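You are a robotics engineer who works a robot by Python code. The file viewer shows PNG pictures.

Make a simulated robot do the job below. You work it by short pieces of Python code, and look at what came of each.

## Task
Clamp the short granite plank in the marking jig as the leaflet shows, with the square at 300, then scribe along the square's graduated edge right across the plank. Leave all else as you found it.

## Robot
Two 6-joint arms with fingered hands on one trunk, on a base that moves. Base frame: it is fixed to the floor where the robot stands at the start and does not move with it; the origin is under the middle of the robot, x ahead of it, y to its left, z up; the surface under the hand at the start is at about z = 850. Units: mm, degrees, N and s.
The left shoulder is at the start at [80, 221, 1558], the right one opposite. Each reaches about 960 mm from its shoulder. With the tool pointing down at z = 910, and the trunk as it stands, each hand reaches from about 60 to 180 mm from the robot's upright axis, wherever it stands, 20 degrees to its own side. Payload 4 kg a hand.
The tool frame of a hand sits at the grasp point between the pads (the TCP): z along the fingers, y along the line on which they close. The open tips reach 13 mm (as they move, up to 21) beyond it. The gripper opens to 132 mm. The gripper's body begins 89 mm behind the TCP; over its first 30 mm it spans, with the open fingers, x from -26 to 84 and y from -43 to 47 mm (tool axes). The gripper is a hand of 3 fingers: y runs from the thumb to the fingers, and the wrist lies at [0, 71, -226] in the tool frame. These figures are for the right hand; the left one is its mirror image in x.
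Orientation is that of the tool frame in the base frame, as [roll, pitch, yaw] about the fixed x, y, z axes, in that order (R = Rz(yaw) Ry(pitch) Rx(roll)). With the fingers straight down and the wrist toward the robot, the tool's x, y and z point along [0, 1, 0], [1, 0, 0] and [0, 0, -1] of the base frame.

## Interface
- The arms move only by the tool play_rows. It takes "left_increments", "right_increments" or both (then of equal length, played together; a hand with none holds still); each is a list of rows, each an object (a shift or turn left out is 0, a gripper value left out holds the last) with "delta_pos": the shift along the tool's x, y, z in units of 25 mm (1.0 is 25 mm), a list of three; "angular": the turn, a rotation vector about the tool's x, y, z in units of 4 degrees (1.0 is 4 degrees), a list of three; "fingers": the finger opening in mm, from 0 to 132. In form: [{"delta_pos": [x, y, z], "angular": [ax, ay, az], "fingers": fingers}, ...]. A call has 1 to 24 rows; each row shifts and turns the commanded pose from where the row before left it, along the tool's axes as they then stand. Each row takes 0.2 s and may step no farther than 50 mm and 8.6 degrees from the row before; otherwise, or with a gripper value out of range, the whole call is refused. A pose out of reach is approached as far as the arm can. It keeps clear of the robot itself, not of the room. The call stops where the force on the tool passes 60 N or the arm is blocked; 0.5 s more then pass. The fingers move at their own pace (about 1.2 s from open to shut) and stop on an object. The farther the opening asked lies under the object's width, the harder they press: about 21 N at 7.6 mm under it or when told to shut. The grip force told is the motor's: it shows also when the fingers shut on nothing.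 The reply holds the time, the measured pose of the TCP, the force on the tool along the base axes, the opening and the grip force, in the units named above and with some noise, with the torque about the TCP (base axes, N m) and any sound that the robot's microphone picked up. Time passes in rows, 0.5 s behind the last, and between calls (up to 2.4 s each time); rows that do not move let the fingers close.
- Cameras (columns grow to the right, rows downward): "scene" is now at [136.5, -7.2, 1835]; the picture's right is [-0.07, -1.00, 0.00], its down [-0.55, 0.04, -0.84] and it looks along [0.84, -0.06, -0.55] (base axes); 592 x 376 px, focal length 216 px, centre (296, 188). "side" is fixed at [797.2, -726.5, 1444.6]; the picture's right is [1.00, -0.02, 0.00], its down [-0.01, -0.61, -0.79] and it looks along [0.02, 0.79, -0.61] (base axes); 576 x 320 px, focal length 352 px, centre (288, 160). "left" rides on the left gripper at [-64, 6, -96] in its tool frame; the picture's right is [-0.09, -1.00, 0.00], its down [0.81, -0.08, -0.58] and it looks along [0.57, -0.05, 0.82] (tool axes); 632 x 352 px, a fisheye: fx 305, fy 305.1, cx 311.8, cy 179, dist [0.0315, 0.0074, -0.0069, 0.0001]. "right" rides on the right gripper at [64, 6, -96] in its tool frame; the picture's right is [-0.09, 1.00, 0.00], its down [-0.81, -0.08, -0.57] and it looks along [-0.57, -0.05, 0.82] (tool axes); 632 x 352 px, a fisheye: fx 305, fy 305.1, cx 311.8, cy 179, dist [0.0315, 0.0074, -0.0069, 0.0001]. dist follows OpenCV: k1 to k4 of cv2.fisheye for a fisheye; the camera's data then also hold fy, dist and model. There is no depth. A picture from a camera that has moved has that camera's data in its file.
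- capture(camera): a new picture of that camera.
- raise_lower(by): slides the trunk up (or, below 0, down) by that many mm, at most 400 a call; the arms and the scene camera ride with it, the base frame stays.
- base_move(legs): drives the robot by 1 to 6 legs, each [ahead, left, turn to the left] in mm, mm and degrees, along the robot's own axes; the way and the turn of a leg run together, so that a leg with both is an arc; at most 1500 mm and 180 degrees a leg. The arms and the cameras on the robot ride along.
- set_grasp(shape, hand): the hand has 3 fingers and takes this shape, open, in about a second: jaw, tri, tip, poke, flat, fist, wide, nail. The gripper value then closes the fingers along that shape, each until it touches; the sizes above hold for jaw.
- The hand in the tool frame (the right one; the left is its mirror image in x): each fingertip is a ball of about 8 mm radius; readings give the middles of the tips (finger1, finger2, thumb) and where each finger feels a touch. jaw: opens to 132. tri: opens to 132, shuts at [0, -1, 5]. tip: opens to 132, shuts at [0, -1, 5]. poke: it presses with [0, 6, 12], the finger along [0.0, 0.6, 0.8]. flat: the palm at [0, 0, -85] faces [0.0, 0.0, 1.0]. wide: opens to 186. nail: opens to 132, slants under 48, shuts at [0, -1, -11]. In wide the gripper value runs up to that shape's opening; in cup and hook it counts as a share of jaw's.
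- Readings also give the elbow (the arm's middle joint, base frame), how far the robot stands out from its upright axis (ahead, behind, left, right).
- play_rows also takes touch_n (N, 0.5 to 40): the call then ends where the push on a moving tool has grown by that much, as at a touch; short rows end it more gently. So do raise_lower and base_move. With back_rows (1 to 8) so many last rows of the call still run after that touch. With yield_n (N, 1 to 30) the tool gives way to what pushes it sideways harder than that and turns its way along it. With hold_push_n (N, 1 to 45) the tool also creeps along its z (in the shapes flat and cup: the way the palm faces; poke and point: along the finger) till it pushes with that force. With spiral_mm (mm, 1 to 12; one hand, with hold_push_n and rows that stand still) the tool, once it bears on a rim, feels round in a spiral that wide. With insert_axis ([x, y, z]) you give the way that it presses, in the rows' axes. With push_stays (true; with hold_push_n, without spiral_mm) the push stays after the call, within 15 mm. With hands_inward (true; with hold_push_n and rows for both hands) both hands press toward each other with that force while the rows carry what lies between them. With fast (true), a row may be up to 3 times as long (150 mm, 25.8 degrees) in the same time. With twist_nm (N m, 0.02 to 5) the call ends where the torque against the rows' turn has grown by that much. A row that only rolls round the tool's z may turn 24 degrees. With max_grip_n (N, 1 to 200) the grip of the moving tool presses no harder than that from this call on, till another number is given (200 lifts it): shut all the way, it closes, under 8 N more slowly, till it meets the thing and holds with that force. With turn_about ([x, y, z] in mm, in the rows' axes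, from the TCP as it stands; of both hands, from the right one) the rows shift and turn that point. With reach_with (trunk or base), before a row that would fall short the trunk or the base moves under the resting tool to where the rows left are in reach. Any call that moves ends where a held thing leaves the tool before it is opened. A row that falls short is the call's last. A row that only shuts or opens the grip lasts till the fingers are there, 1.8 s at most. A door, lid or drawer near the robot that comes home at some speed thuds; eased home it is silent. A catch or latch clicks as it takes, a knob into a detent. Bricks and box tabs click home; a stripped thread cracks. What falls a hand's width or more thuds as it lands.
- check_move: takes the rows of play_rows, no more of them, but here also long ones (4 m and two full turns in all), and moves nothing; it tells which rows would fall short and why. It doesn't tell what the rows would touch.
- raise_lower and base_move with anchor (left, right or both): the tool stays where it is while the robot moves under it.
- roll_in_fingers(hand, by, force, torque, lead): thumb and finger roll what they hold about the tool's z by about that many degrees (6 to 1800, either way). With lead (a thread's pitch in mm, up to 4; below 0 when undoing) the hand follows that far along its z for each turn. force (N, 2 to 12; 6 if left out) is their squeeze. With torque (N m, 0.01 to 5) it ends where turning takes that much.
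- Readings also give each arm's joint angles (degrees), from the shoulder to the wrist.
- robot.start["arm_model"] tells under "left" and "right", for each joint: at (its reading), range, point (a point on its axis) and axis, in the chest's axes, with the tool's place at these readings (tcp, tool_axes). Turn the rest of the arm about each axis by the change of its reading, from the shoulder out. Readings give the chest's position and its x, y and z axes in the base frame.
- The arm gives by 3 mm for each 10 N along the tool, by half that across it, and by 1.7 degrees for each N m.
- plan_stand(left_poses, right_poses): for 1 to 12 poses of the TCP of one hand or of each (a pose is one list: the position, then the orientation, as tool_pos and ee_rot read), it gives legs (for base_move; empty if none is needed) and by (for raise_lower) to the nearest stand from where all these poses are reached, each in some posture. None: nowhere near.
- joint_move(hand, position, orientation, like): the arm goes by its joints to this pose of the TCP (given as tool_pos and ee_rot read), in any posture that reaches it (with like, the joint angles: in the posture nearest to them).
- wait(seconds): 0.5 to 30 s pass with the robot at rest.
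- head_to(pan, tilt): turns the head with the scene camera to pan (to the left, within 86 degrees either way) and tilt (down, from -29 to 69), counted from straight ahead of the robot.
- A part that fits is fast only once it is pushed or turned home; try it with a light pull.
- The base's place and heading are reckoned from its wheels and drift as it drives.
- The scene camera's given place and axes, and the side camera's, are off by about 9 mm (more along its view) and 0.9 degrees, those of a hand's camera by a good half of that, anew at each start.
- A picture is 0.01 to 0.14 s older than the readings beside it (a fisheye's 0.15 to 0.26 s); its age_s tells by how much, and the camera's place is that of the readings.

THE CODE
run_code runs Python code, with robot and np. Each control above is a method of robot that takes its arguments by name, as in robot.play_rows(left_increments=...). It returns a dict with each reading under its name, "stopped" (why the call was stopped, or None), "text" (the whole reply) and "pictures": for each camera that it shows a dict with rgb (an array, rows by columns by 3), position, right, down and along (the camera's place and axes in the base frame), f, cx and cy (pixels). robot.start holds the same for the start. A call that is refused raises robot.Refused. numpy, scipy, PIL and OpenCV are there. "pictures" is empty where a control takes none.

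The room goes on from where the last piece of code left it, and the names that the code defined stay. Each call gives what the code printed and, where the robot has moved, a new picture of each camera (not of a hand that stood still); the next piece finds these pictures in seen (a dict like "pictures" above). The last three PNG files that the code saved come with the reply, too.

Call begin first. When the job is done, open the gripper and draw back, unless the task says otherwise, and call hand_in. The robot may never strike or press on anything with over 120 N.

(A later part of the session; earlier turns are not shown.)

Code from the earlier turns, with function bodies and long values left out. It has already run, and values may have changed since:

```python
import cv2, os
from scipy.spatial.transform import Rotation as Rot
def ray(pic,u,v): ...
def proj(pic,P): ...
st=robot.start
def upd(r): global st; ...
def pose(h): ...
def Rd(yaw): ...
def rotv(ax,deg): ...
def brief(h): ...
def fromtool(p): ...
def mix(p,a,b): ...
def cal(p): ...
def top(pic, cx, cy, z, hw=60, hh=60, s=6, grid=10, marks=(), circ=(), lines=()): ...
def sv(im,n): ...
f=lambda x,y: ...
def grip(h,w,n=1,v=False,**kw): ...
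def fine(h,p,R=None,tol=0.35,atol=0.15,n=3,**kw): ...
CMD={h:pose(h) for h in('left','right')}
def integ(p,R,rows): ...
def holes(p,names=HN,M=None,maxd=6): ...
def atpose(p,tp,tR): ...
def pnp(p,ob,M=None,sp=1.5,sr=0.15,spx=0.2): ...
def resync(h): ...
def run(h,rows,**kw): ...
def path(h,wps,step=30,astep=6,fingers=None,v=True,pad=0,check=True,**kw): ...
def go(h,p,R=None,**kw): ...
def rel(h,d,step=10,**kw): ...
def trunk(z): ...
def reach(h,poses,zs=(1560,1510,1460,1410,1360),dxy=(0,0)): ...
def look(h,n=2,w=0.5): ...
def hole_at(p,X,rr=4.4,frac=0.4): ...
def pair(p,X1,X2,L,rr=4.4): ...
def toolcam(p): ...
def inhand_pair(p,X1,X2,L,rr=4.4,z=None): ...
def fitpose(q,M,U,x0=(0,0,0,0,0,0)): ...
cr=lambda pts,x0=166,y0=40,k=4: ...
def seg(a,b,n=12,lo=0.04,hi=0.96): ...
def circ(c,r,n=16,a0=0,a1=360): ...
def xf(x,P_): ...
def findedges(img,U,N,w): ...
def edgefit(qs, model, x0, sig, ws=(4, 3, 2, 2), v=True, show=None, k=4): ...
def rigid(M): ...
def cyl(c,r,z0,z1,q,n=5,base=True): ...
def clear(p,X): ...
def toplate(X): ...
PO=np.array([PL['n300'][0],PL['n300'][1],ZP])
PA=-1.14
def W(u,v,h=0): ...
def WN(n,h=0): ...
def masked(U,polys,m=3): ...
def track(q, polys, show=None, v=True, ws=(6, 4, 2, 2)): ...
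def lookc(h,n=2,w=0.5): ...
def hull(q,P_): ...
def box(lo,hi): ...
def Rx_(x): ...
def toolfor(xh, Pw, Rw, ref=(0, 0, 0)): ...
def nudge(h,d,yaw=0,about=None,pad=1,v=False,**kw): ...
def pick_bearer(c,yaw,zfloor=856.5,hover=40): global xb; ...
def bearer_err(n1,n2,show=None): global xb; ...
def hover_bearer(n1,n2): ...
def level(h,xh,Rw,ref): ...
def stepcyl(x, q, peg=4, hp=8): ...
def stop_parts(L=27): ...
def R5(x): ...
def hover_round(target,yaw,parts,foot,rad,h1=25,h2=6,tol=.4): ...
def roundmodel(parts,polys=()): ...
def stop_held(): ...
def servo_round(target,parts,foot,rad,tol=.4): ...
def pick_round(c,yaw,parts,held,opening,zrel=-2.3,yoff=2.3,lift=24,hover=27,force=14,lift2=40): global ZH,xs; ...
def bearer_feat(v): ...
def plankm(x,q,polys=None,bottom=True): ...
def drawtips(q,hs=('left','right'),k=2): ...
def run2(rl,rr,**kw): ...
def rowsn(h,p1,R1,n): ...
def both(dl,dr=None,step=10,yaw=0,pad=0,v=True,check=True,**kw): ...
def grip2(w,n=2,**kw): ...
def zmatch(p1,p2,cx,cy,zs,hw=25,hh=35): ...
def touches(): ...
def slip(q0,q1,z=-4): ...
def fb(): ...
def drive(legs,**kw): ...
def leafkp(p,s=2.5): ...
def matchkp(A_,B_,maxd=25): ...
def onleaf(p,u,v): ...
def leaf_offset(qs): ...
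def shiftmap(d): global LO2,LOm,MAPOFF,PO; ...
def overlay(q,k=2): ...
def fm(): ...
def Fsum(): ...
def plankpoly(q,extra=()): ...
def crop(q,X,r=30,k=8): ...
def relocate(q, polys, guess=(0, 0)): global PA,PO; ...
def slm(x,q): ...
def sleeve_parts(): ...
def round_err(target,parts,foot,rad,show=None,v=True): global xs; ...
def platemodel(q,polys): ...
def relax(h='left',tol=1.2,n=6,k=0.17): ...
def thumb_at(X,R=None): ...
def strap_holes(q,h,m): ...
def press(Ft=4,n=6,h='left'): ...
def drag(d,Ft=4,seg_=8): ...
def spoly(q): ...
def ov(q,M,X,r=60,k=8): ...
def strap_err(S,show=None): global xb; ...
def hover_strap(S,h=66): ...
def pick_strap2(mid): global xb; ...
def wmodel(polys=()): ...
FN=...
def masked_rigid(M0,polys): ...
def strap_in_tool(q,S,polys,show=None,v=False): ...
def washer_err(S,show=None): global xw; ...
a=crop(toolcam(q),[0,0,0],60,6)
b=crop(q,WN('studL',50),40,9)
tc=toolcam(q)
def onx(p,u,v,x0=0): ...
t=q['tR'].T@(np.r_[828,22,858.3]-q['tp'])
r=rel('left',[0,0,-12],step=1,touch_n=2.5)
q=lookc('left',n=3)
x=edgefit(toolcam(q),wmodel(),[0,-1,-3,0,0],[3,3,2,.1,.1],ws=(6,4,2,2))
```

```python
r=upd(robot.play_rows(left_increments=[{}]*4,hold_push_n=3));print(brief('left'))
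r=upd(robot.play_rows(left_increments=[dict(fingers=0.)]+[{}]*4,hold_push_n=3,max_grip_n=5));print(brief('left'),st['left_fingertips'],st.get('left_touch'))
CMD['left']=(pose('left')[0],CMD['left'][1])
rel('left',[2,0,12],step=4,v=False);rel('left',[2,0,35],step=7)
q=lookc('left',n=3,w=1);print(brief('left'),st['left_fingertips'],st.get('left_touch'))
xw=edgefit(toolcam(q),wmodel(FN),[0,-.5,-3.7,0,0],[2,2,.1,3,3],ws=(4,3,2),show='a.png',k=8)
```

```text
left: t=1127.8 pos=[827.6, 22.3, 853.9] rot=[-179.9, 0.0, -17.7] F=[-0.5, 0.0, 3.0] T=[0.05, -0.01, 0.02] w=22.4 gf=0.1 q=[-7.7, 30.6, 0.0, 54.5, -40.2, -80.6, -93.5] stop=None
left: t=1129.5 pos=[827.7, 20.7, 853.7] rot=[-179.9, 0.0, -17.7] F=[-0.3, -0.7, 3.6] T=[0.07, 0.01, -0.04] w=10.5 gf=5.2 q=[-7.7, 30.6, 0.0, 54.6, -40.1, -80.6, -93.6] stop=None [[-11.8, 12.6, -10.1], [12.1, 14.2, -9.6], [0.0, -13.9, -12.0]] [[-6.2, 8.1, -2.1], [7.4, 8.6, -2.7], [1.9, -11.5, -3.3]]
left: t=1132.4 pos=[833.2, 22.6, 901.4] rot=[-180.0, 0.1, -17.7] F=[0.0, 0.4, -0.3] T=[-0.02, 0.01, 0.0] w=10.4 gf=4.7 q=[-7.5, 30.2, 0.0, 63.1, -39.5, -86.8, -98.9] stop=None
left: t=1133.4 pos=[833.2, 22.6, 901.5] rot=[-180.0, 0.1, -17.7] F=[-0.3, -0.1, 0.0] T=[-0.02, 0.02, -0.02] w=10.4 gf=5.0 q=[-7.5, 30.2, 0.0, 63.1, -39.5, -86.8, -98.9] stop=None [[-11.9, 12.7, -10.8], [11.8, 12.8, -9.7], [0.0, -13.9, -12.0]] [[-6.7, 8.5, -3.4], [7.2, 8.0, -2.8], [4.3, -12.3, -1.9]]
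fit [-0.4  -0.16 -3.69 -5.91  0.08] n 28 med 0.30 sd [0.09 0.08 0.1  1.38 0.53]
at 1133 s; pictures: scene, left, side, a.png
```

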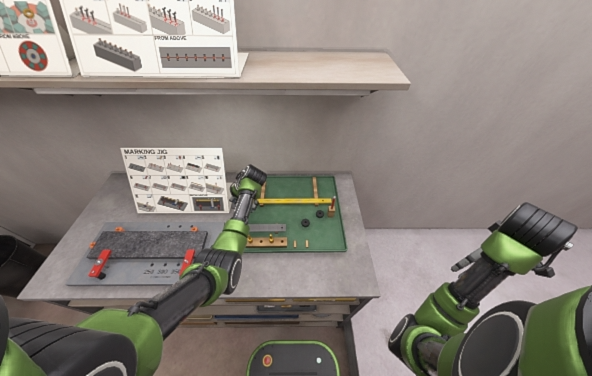

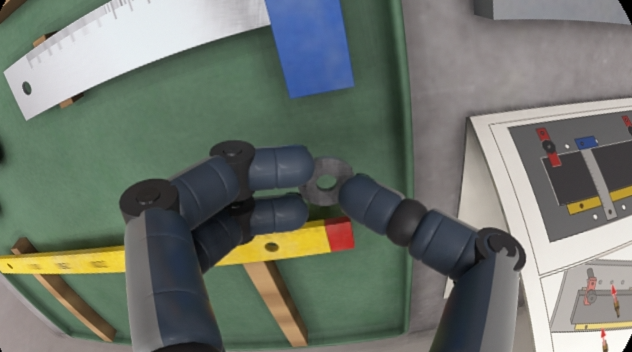

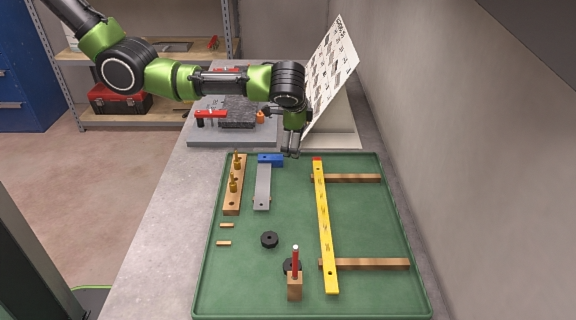

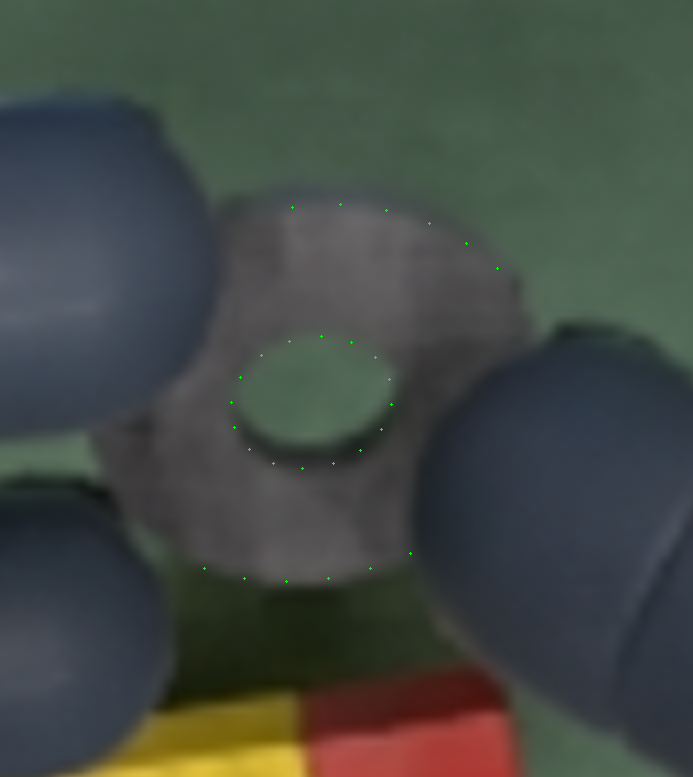

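```python
path('left',[((800,15,965),Rd(-15)),((640,150,972),Rd(-8)),(WN('studR',62.5+25),Rd(PA))],step=22,astep=4)
xw[3]=-1
e,q=washer_err('R')
nudge('left',[-e[0],-e[1],5-e[2]])
for i in range(5):
    e,q=washer_err('R','b.png')
    if np.abs(e[:2]).max()<.35 and e[2]<2.5:break
    nudge('left',[-e[0]*.7,-e[1]*.7,min(0,1.7-e[2])*.8])
sv(crop(toolcam(q),[0,0,0],60,7),'a.png')
```

```text
left: t=1137.5 pos=[585.1, 202.0, 957.8] rot=[179.8, 0.0, -0.9] F=[0.4, -0.1, -0.8] T=[-0.02, 0.0, 0.02] w=10.4 gf=4.9 q=[16.7, -3.1, 0.0, 118.0, -38.4, -99.2, -118.1] stop=None
xw [-0.4  -0.36 -3.72 -2.61  0.7 ] strap [ 1.09  1.2  38.65  0.13  0.03  0.18] err [-1.43  1.67 25.77]
xw [-0.2   0.27 -3.71 -1.54  1.02] strap [-0.73 -0.77 17.65  0.08  0.19  0.15] err [ 0.57 -1.02  4.76]
xw [-0.16  0.24 -3.71 -1.27  1.01] strap [ 0.22  0.57 15.06  0.11  0.19  0.16] err [-0.33  0.37  2.16]
xw [-0.44 -0.32 -3.7  -1.17 -0.19] strap [-0.89  0.19 14.62  0.05  0.16  0.14] err [0.51 0.51 1.71]
xw [-0.46 -0.3  -3.71 -0.95 -0.26] strap [ 0.28 -0.13 15.16  0.11  0.19  0.15] err [-0.68  0.21  2.27]
xw [-0.45 -0.3  -3.7  -0.73 -0.26] strap [-0.81  0.63 14.84  0.05  0.23  0.18] err [0.44 0.94 1.94]
at 1145 s; pictures: scene, left, side, b.png, a.png
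```

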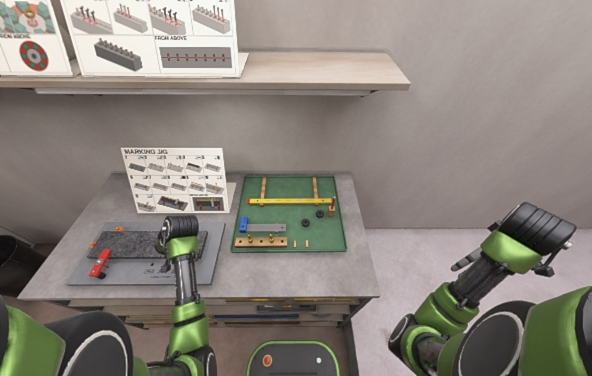

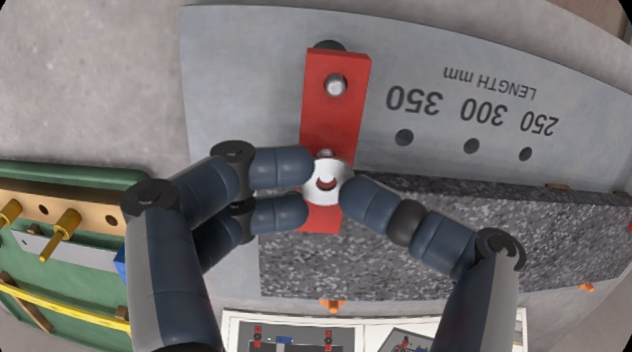

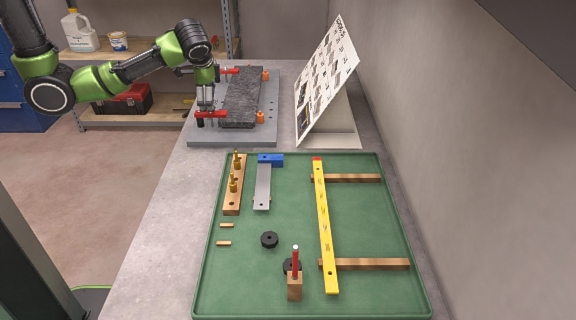

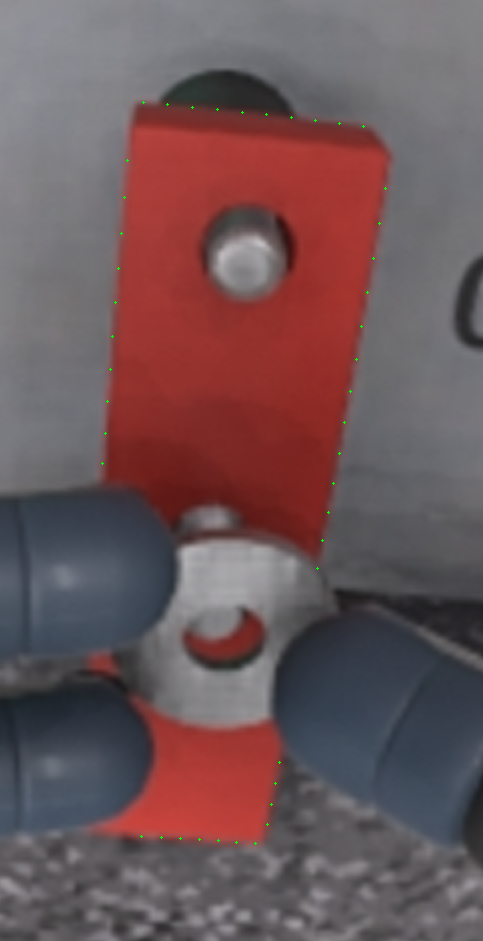

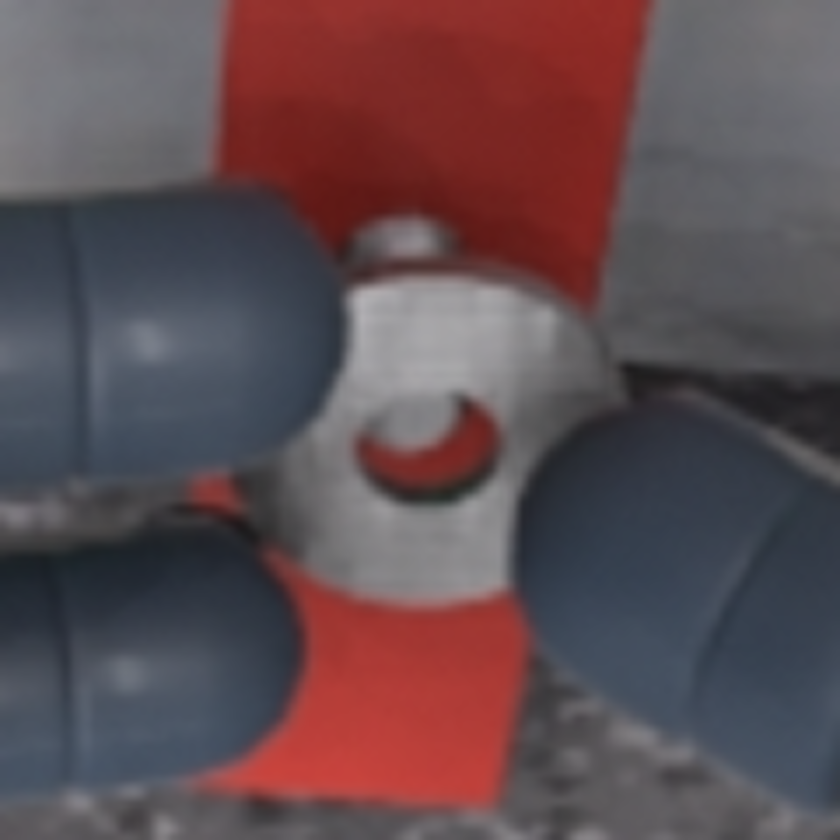

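```python
e,q=washer_err('R')
e[1]+=.3
if np.abs(e[:2]).max()>.4:nudge('left',[-e[0]*.5,-e[1]*.5,0])
r=rel('left',[0,0,-6],step=.6,touch_n=2.5)
e,q=washer_err('R');print(st['left_mean force'])
sv(crop(toolcam(q),[0,0,0],60,7),'a.png')
```

```text
xw [-0.42 -0.54 -3.73 -4.04  4.66] strap [-1.8  -0.74 14.32  0.05  0.18  0.16] err [ 1.43 -0.2   1.45]
left: t=1147.2 pos=[585.3, 198.9, 934.2] rot=[179.8, 0.1, -0.9] F=[-0.5, -0.1, 0.2] T=[0.02, -0.03, -0.01] w=9.5 gf=5.3 q=[16.1, -4.1, 0.0, 114.8, -38.3, -96.2, -115.1] stop=stopped in row 6 (left hand): the force on the tool changed by as much as was asked; the commanded pose now lies on the row's line, as far along as the tool got
xw [-0.47 -0.32 -3.68 -2.66  0.64] strap [-0.18 -1.95 13.34  0.08  0.05  0.1 ] err [-0.31 -1.61  0.43]
[0.39, 0.04, 0.37]
at 1148 s; pictures: scene, side, a.png
```

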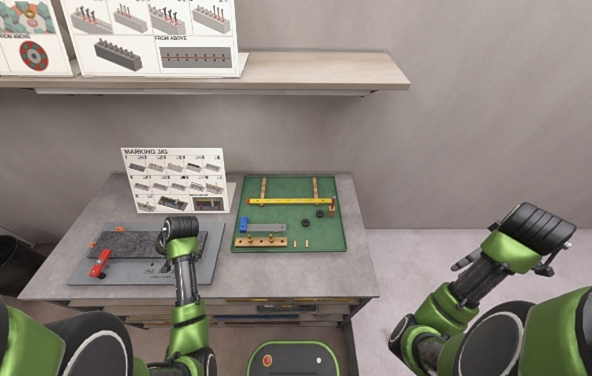

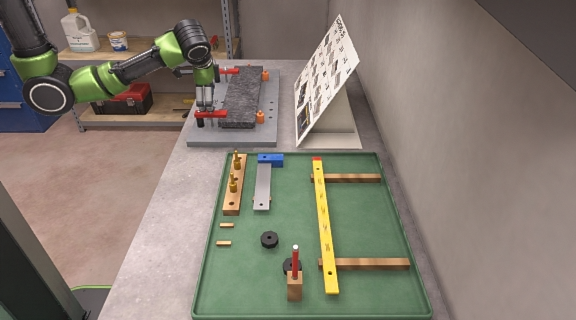

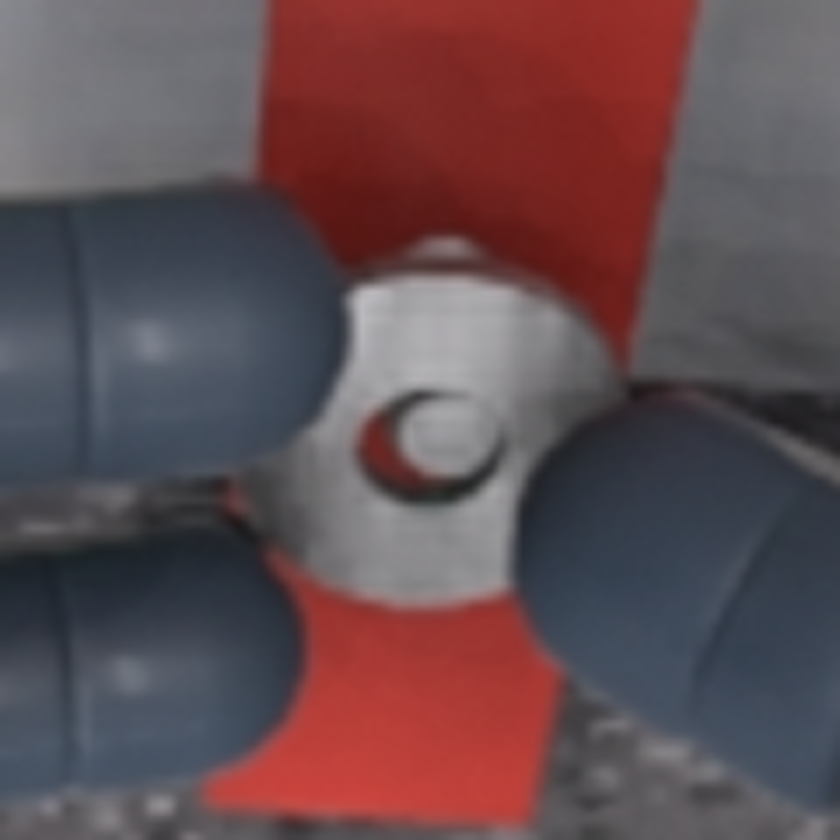

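```python
nudge('left',[.1,1.2,0])
e,q=washer_err('R');a=crop(toolcam(q),[0,0,0],50,7)
if np.abs(e[:2]).max()<.8:
    r=rel('left',[0,0,-5],step=.6,touch_n=2.5)
e,q=washer_err('R');print(st['left_mean force'])
sv(np.hstack([a,crop(toolcam(q),[0,0,0],50,7)]),'a.png')
```

```text
xw [-0.53 -0.34 -3.71 -1.9   0.58] strap [-0.12 -0.75 12.71  0.09  0.15  0.17] err [-0.37 -0.38 -0.18]
left: t=1151.0 pos=[586.1, 201.0, 927.7] rot=[179.8, 0.1, -0.9] F=[1.0, -0.5, 0.1] T=[0.0, 0.0, 0.01] w=9.4 gf=4.5 q=[16.4, -4.3, 0.0, 113.9, -38.2, -95.3, -114.6] stop=None
xw [-0.49 -0.36 -3.71 -2.06  0.03] strap [-0.33  0.04  7.1   0.05  0.13  0.14] err [-0.12  0.4  -5.79]
[0.65, -0.86, 0.06]
at 1152 s; pictures: scene, left, side, a.png
```

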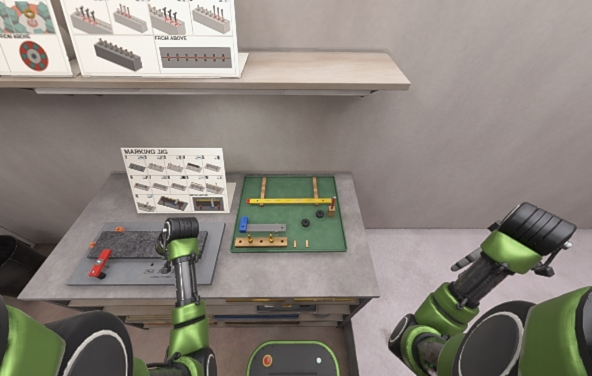

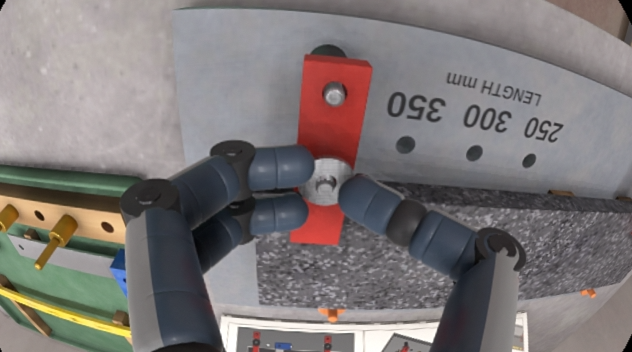

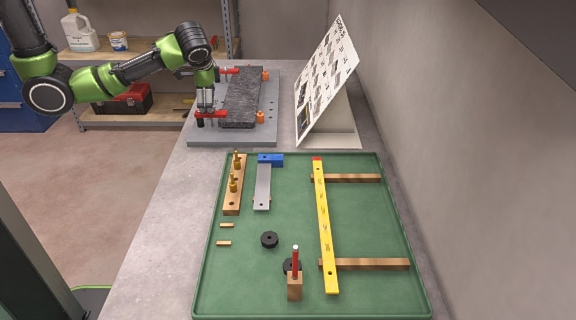

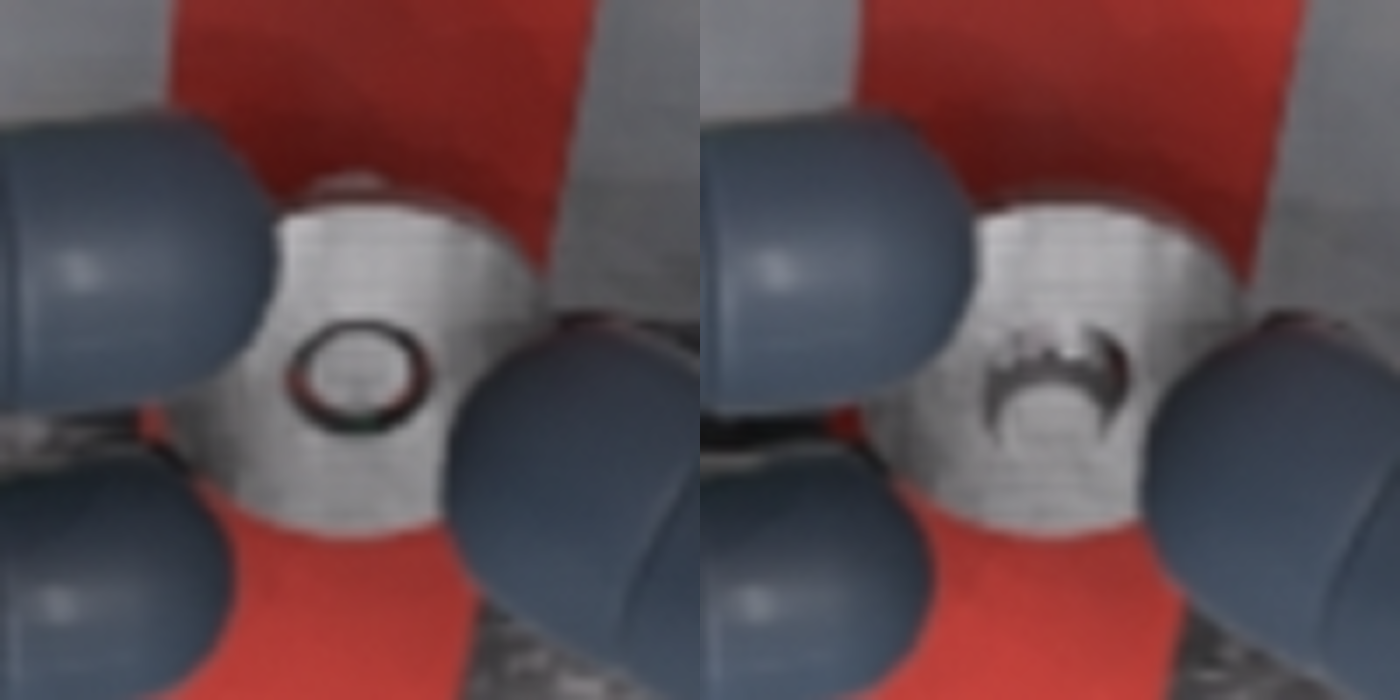

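```python
r=rel('left',[0,0,-12],step=.8,touch_n=2.5)
q=lookc('left');xs_=strap_in_tool(q,'R',FN);print(xs_)
assert xs_[2]<3
grip('left',30,4)
rel('left',[0,0,25],step=4,v=False)
q=lookc('left',n=3);b=crop(q,WN('studR',50),40,9)
rel('left',[0,0,30],v=False)
reach('left',[((775,-243,870),Rd(-45)),((775,-243,870),Rd(-60)),((820,-313,870),Rd(-45)),((820,-313,870),Rd(-100))],zs=(1450,1420,1390))
path('left',[((680,0,980),Rd(-25)),((760,-220,960),Rd(-50))],step=30,astep=5)
r=upd(robot.set_grasp(shape='tip',hand='left'));grip('left',54,4,v=True)
trunk(1410)
go('left',(772,-243,905),Rd(-50),step=10)
q=lookc('left',n=3);sv(np.hstack([b,top(q,785,-260,873,hw=45,hh=45,s=8)]),'a.png')
```

```text
left: t=1154.9 pos=[585.2, 202.1, 919.6] rot=[179.9, 0.1, -0.9] F=[0.2, -1.2, 1.7] T=[0.0, -0.02, 0.02] w=10.6 gf=4.7 q=[16.4, -4.5, 0.0, 112.7, -38.1, -94.1, -113.8] stop=stopped in row 14 (left hand): the force on the tool changed by as much as was asked; the commanded pose now lies on the row's line, as far along as the tool got
[-0.42  0.26 -1.06  0.11  0.14  0.21]
1450  [49 -79 -94] [56 -72 -108] [--30] [36 -43 -144]
1420  [56 -84 -97] [62 -76 -111] [--32] [45 -50 -147]
1390  [61 -88 -101] [67 -80 -114] [--4] [52 -55 -150]
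left: t=1164.6 pos=[763.3, -219.5, 959.4] rot=[-179.9, 0.0, -49.8] F=[0.6, -0.6, 0.6] T=[-0.01, 0.0, 0.03] w=30.5 gf=0.0 q=[-32.5, 27.8, 0.0, 76.7, -38.2, -91.0, -111.4] stop=None
left: t=1167.9 pos=[763.6, -219.8, 959.4] rot=[180.0, 0.0, -49.8] F=[0.1, 0.1, -0.2] T=[-0.01, 0.0, 0.01] w=54.5 gf=0.0 q=[-32.5, 27.8, 0.0, 76.7, -38.1, -91.0, -111.4] stop=None [[-12.4, 34.5, 5.1], [11.3, 35.0, 4.8], [-0.5, -35.7, 4.3]]
trunk [169.4, -179.0, 1410.1] None
left: t=1170.1 pos=[771.3, -242.1, 904.4] rot=[180.0, 0.0, -49.8] F=[1.1, -1.0, -0.2] T=[-0.01, -0.01, -0.02] w=54.3 gf=0.1 q=[-33.9, 30.8, 0.0, 69.6, -38.4, -88.7, -107.7] stop=None
at 1171 s; pictures: scene, right, left, side, a.png
```

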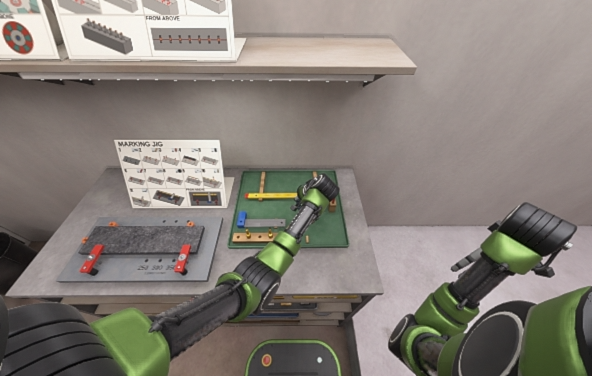

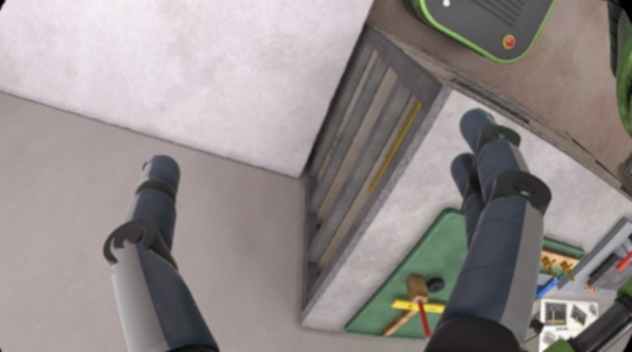

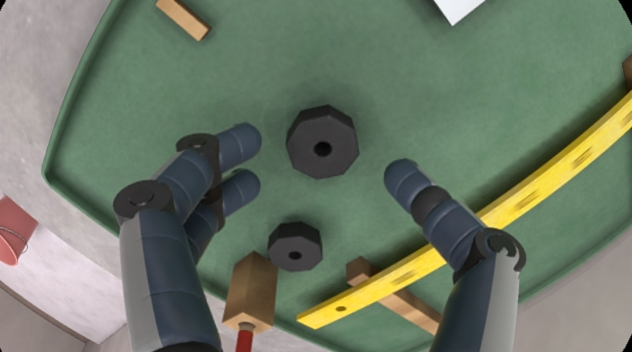

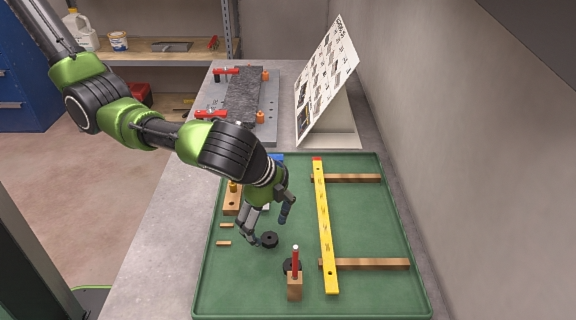

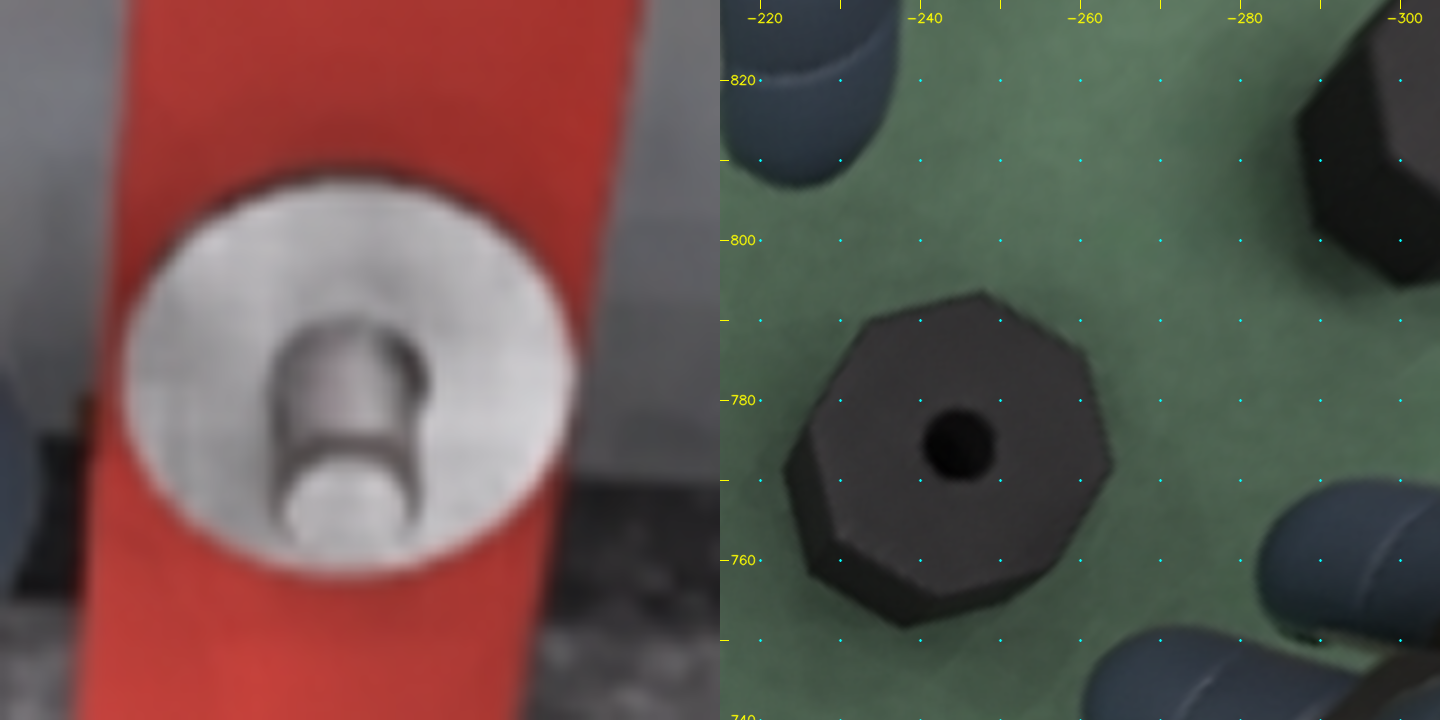

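```python
def octo(r,z,ks=range(8),n=5):
    V=[[r*np.cos(np.radians(22.5+45*k)),r*np.sin(np.radians(22.5+45*k)),z] for k in range(9)]
    return [seg(V[k],V[k+1],n,.15,.85) for k in ks]
KR=19.2;KH=16.
def kmodel(polys=(),free=False,topnear=True):
    memo={}
    def m(x,q):
        r,h=(x[6],x[7]) if free else (KR,KH)
        R=Rot.from_rotvec(np.radians([x[3],x[4],0])).as_matrix()@rotv([0,0,1],x[5])
        if 'near' not in memo:
            c=R.T@(q['position']-x[:3]);memo['near']=[k for k in range(8) if c[0]*np.cos(np.radians(45+45*k))+c[1]*np.sin(np.radians(45+45*k))>r*.924+12]
        nr=memo['near']
        M=np.vstack(octo(r,0,[k for k in range(8) if topnear or k not in nr])+octo(r,h,nr)+[circ([0,0,0],4.5,14)]);M=np.c_[M[:,:3]@R.T+x[:3],M[:,3:]@R.T]
        if 'ok' not in memo:memo['ok']=~masked(proj(q,M[:,:3]),polys,2) if len(polys) else np.ones(len(M),bool)
        return M[memo['ok']]
    return m
qa=q
go('left',(774,-245,895),Rd(-32),step=8,v=False)
q=lookc('left',n=3)
res=[]
for qq,a in((qa,-18),(q,0)):
    t=qq['tR'].T@(np.r_[774.4,-244.8,873]-qq['tp'])
    x=edgefit(toolcam(qq),kmodel(free=True),[*t,0,0,a,19.2,16],[3,3,2,.1,.1,3,.5,2],ws=(5,3,2,2),show='a.png',k=8);print(qq['tp']+qq['tR']@x[:3])
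```

```text
fit [  3.5   -0.51  31.41  -0.02  -0.05 -18.6   19.52  14.63] n 69 med 0.14 sd [0.72 0.13 1.29 0.1  0.11 0.44 0.19 0.27]
[ 774.39 -244.85  873.39]
fit [ 1.1  -0.83 21.62  0.01 -0.06 -1.8  19.57 14.58] n 69 med 0.14 sd [0.68 0.13 1.16 0.1  0.12 0.42 0.18 0.26]
[ 774.46 -244.37  872.78]
at 1172 s; pictures: scene, left, side, a.png
```

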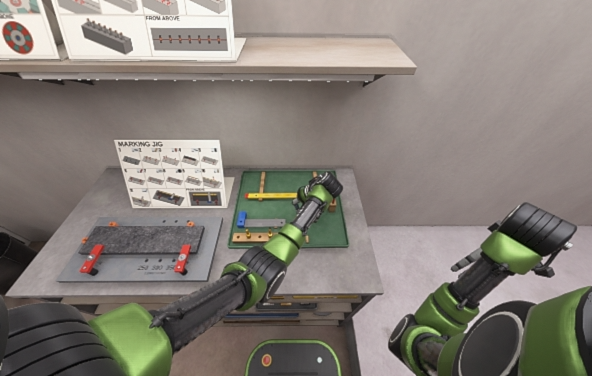

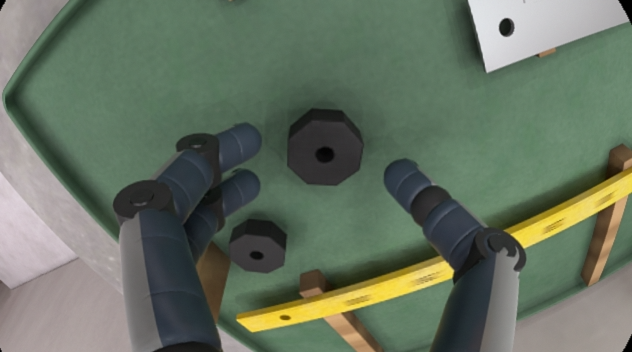

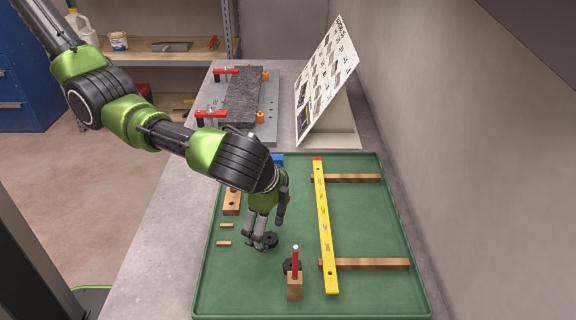

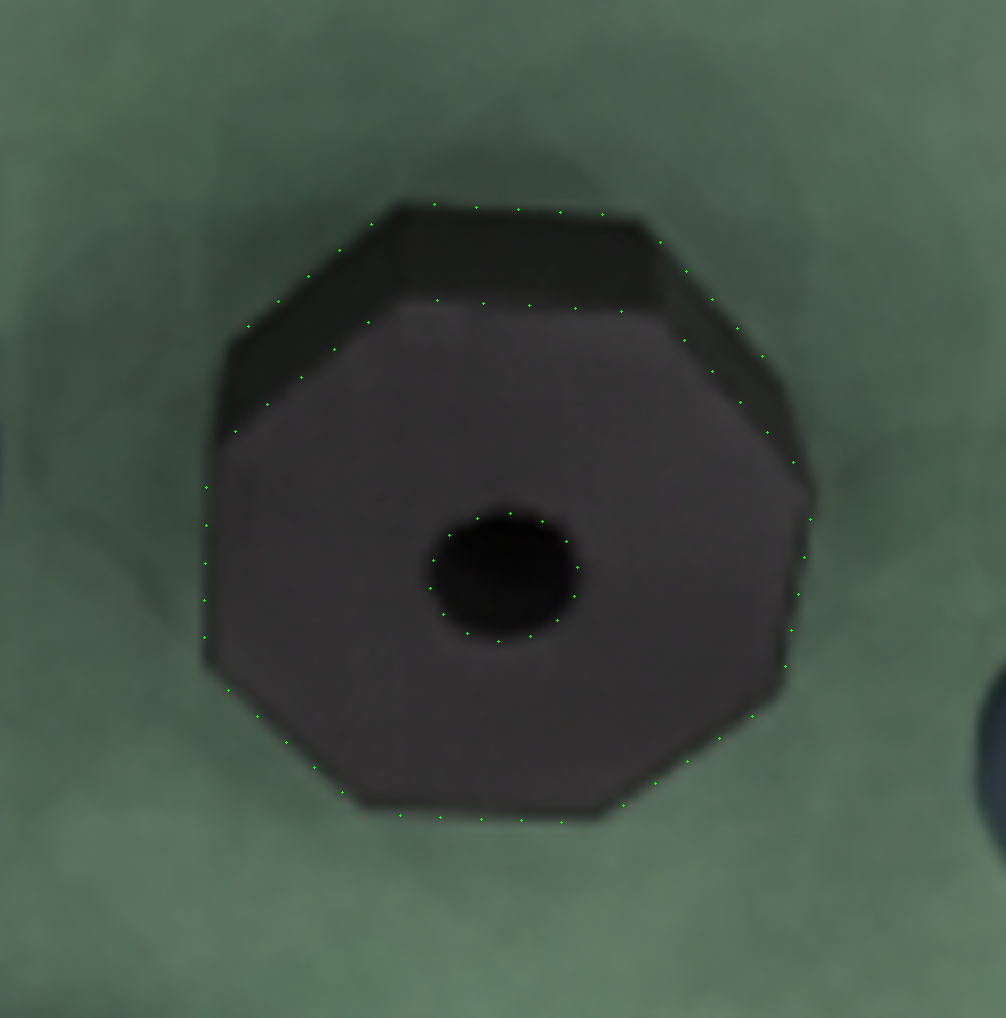

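```python
KR=19.5;KH=14.6
def pick_knob(c,a0=0):
    global xk
    q=lookc('left');t=q['tR'].T@(np.r_[c[:2],873]-q['tp'])
    x=edgefit(toolcam(q),kmodel(),[*t,0,0,a0],[3,3,1,.1,.1,3],ws=(7,4,2,2))
    nudge('left',CMD['left'][1]@np.array([x[0],x[1],0]),-x[5])
    r=rel('left',[0,0,-(x[2]+0.3)],step=2.5,touch_n=3,pad=1,v=False);assert not r['stopped']
    q=lookc('left');x=edgefit(toolcam(q),kmodel(),[0,0,-.3,0,0,0],[3,3,1,.1,.1,3],ws=(7,4,2,2))
    if np.hypot(x[0],x[1])>.7 or abs(x[2]+.3)>.7:nudge('left',CMD['left'][1]@np.array([x[0],x[1],x[2]+.3])*.8)
    grip('left',0,3,v=True,max_grip_n=12);print(st.get('left_touch'))
    rel('left',[0,0,10],step=2.5,v=False);rel('left',[0,0,20],step=5,v=False)
    q=lookc('left',w=1.5,n=3);sv(cv2.resize(q['rgb'],None,fx=2,fy=2,interpolation=cv2.INTER_CUBIC),'b.png')
    return q
q=pick_knob((774.4,-244.5),-1.8)
```

```text
fit [ 0.75 -0.8  21.28  0.01 -0.09 -1.74] n 69 med 0.19 sd [0.1  0.04 0.19 0.1  0.14 0.42]
fit [-1.64  0.12 -0.33  0.04 -0.09  0.22] n 69 med 0.19 sd [0.09 0.04 0.14 0.1  0.13 0.4 ]
left: t=1179.0 pos=[774.2, -243.8, 872.6] rot=[180.0, 0.2, -30.4] F=[-0.1, 0.2, 0.1] T=[-0.02, -0.01, 0.0] w=30.4 gf=9.6 q=[-34.2, 36.4, 0.0, 54.8, -39.9, -94.2, -86.9] stop=None [[-12.0, 24.0, 5.2], [11.7, 20.7, 5.4], [0.6, -22.4, 4.5]]
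[[-8.9, 18.1, 5.5], [6.6, 17.3, 4.6], [-0.1, -15.0, 4.1]]
at 1183 s; pictures: scene, left, side, b.png
```

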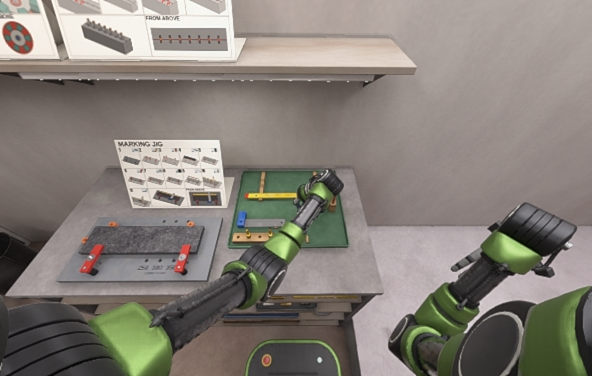

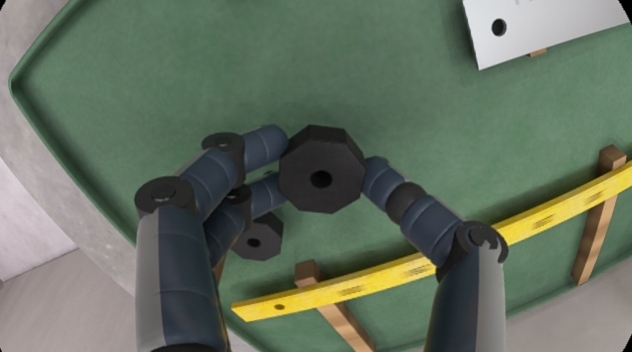

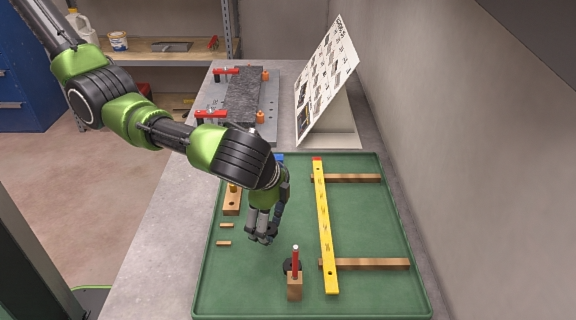

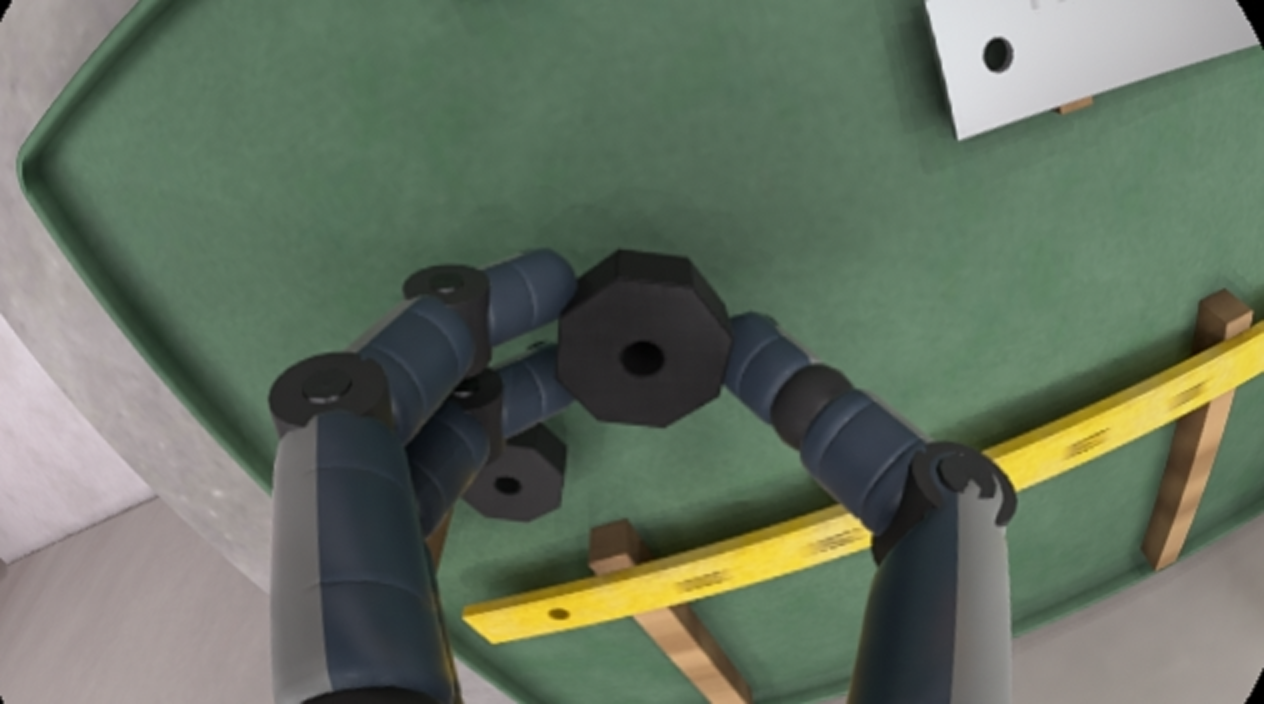

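```python
FK=[np.array([(133,352),(133,192),(150,174),(180,172),(202,140),(225,131),(275,122),(288,135),(277,160),(277,180),(287,203),(250,218),(240,245),(215,270),(232,352)],np.float32),
    np.array([(365,155),(385,154),(405,178),(425,185),(465,218),(495,222),(510,245),(505,352),(420,352),(435,270),(385,215),(362,195),(368,172)],np.float32)]
xk=edgefit(toolcam(q),kmodel(FK),[-1.5,1.5,0,0,0,-3],[3,3,1,3,3,5],ws=(6,4,2,2),show='a.png',k=8)
rel('left',[0,0,20],step=7,v=False)
trunk(1450)
path('left',[((680,-50,978),Rd(-25)),((620,250,978),Rd(-8)),(WN('studL',62+17+22),Rd(PA))],step=28,astep=4)
q=lookc('left',n=3)
xk=edgefit(toolcam(q),kmodel(FK),xk,[3,3,1,3,3,5],ws=(6,4,2,2),show='b.png',k=8)
```

```text
fit [-0.11  1.76 -1.15  1.95  0.66  1.44] n 60 med 0.21 sd [0.11 0.06 0.19 0.38 0.27 0.47]
trunk [169.2, -179.0, 1449.8] None
left: t=1192.7 pos=[588.6, 518.3, 969.8] rot=[179.9, 0.0, -1.1] F=[0.2, -0.2, -0.6] T=[-0.01, 0.03, 0.03] w=28.9 gf=11.9 q=[51.7, 24.4, 0.0, 84.3, -24.1, -76.6, -142.8] stop=None
fit [-0.11  1.32 -1.4   1.9   0.84  1.53] n 61 med 0.22 sd [0.11 0.06 0.19 0.4  0.25 0.51]
at 1193 s; pictures: scene, right, left, side, a.png, b.png
```

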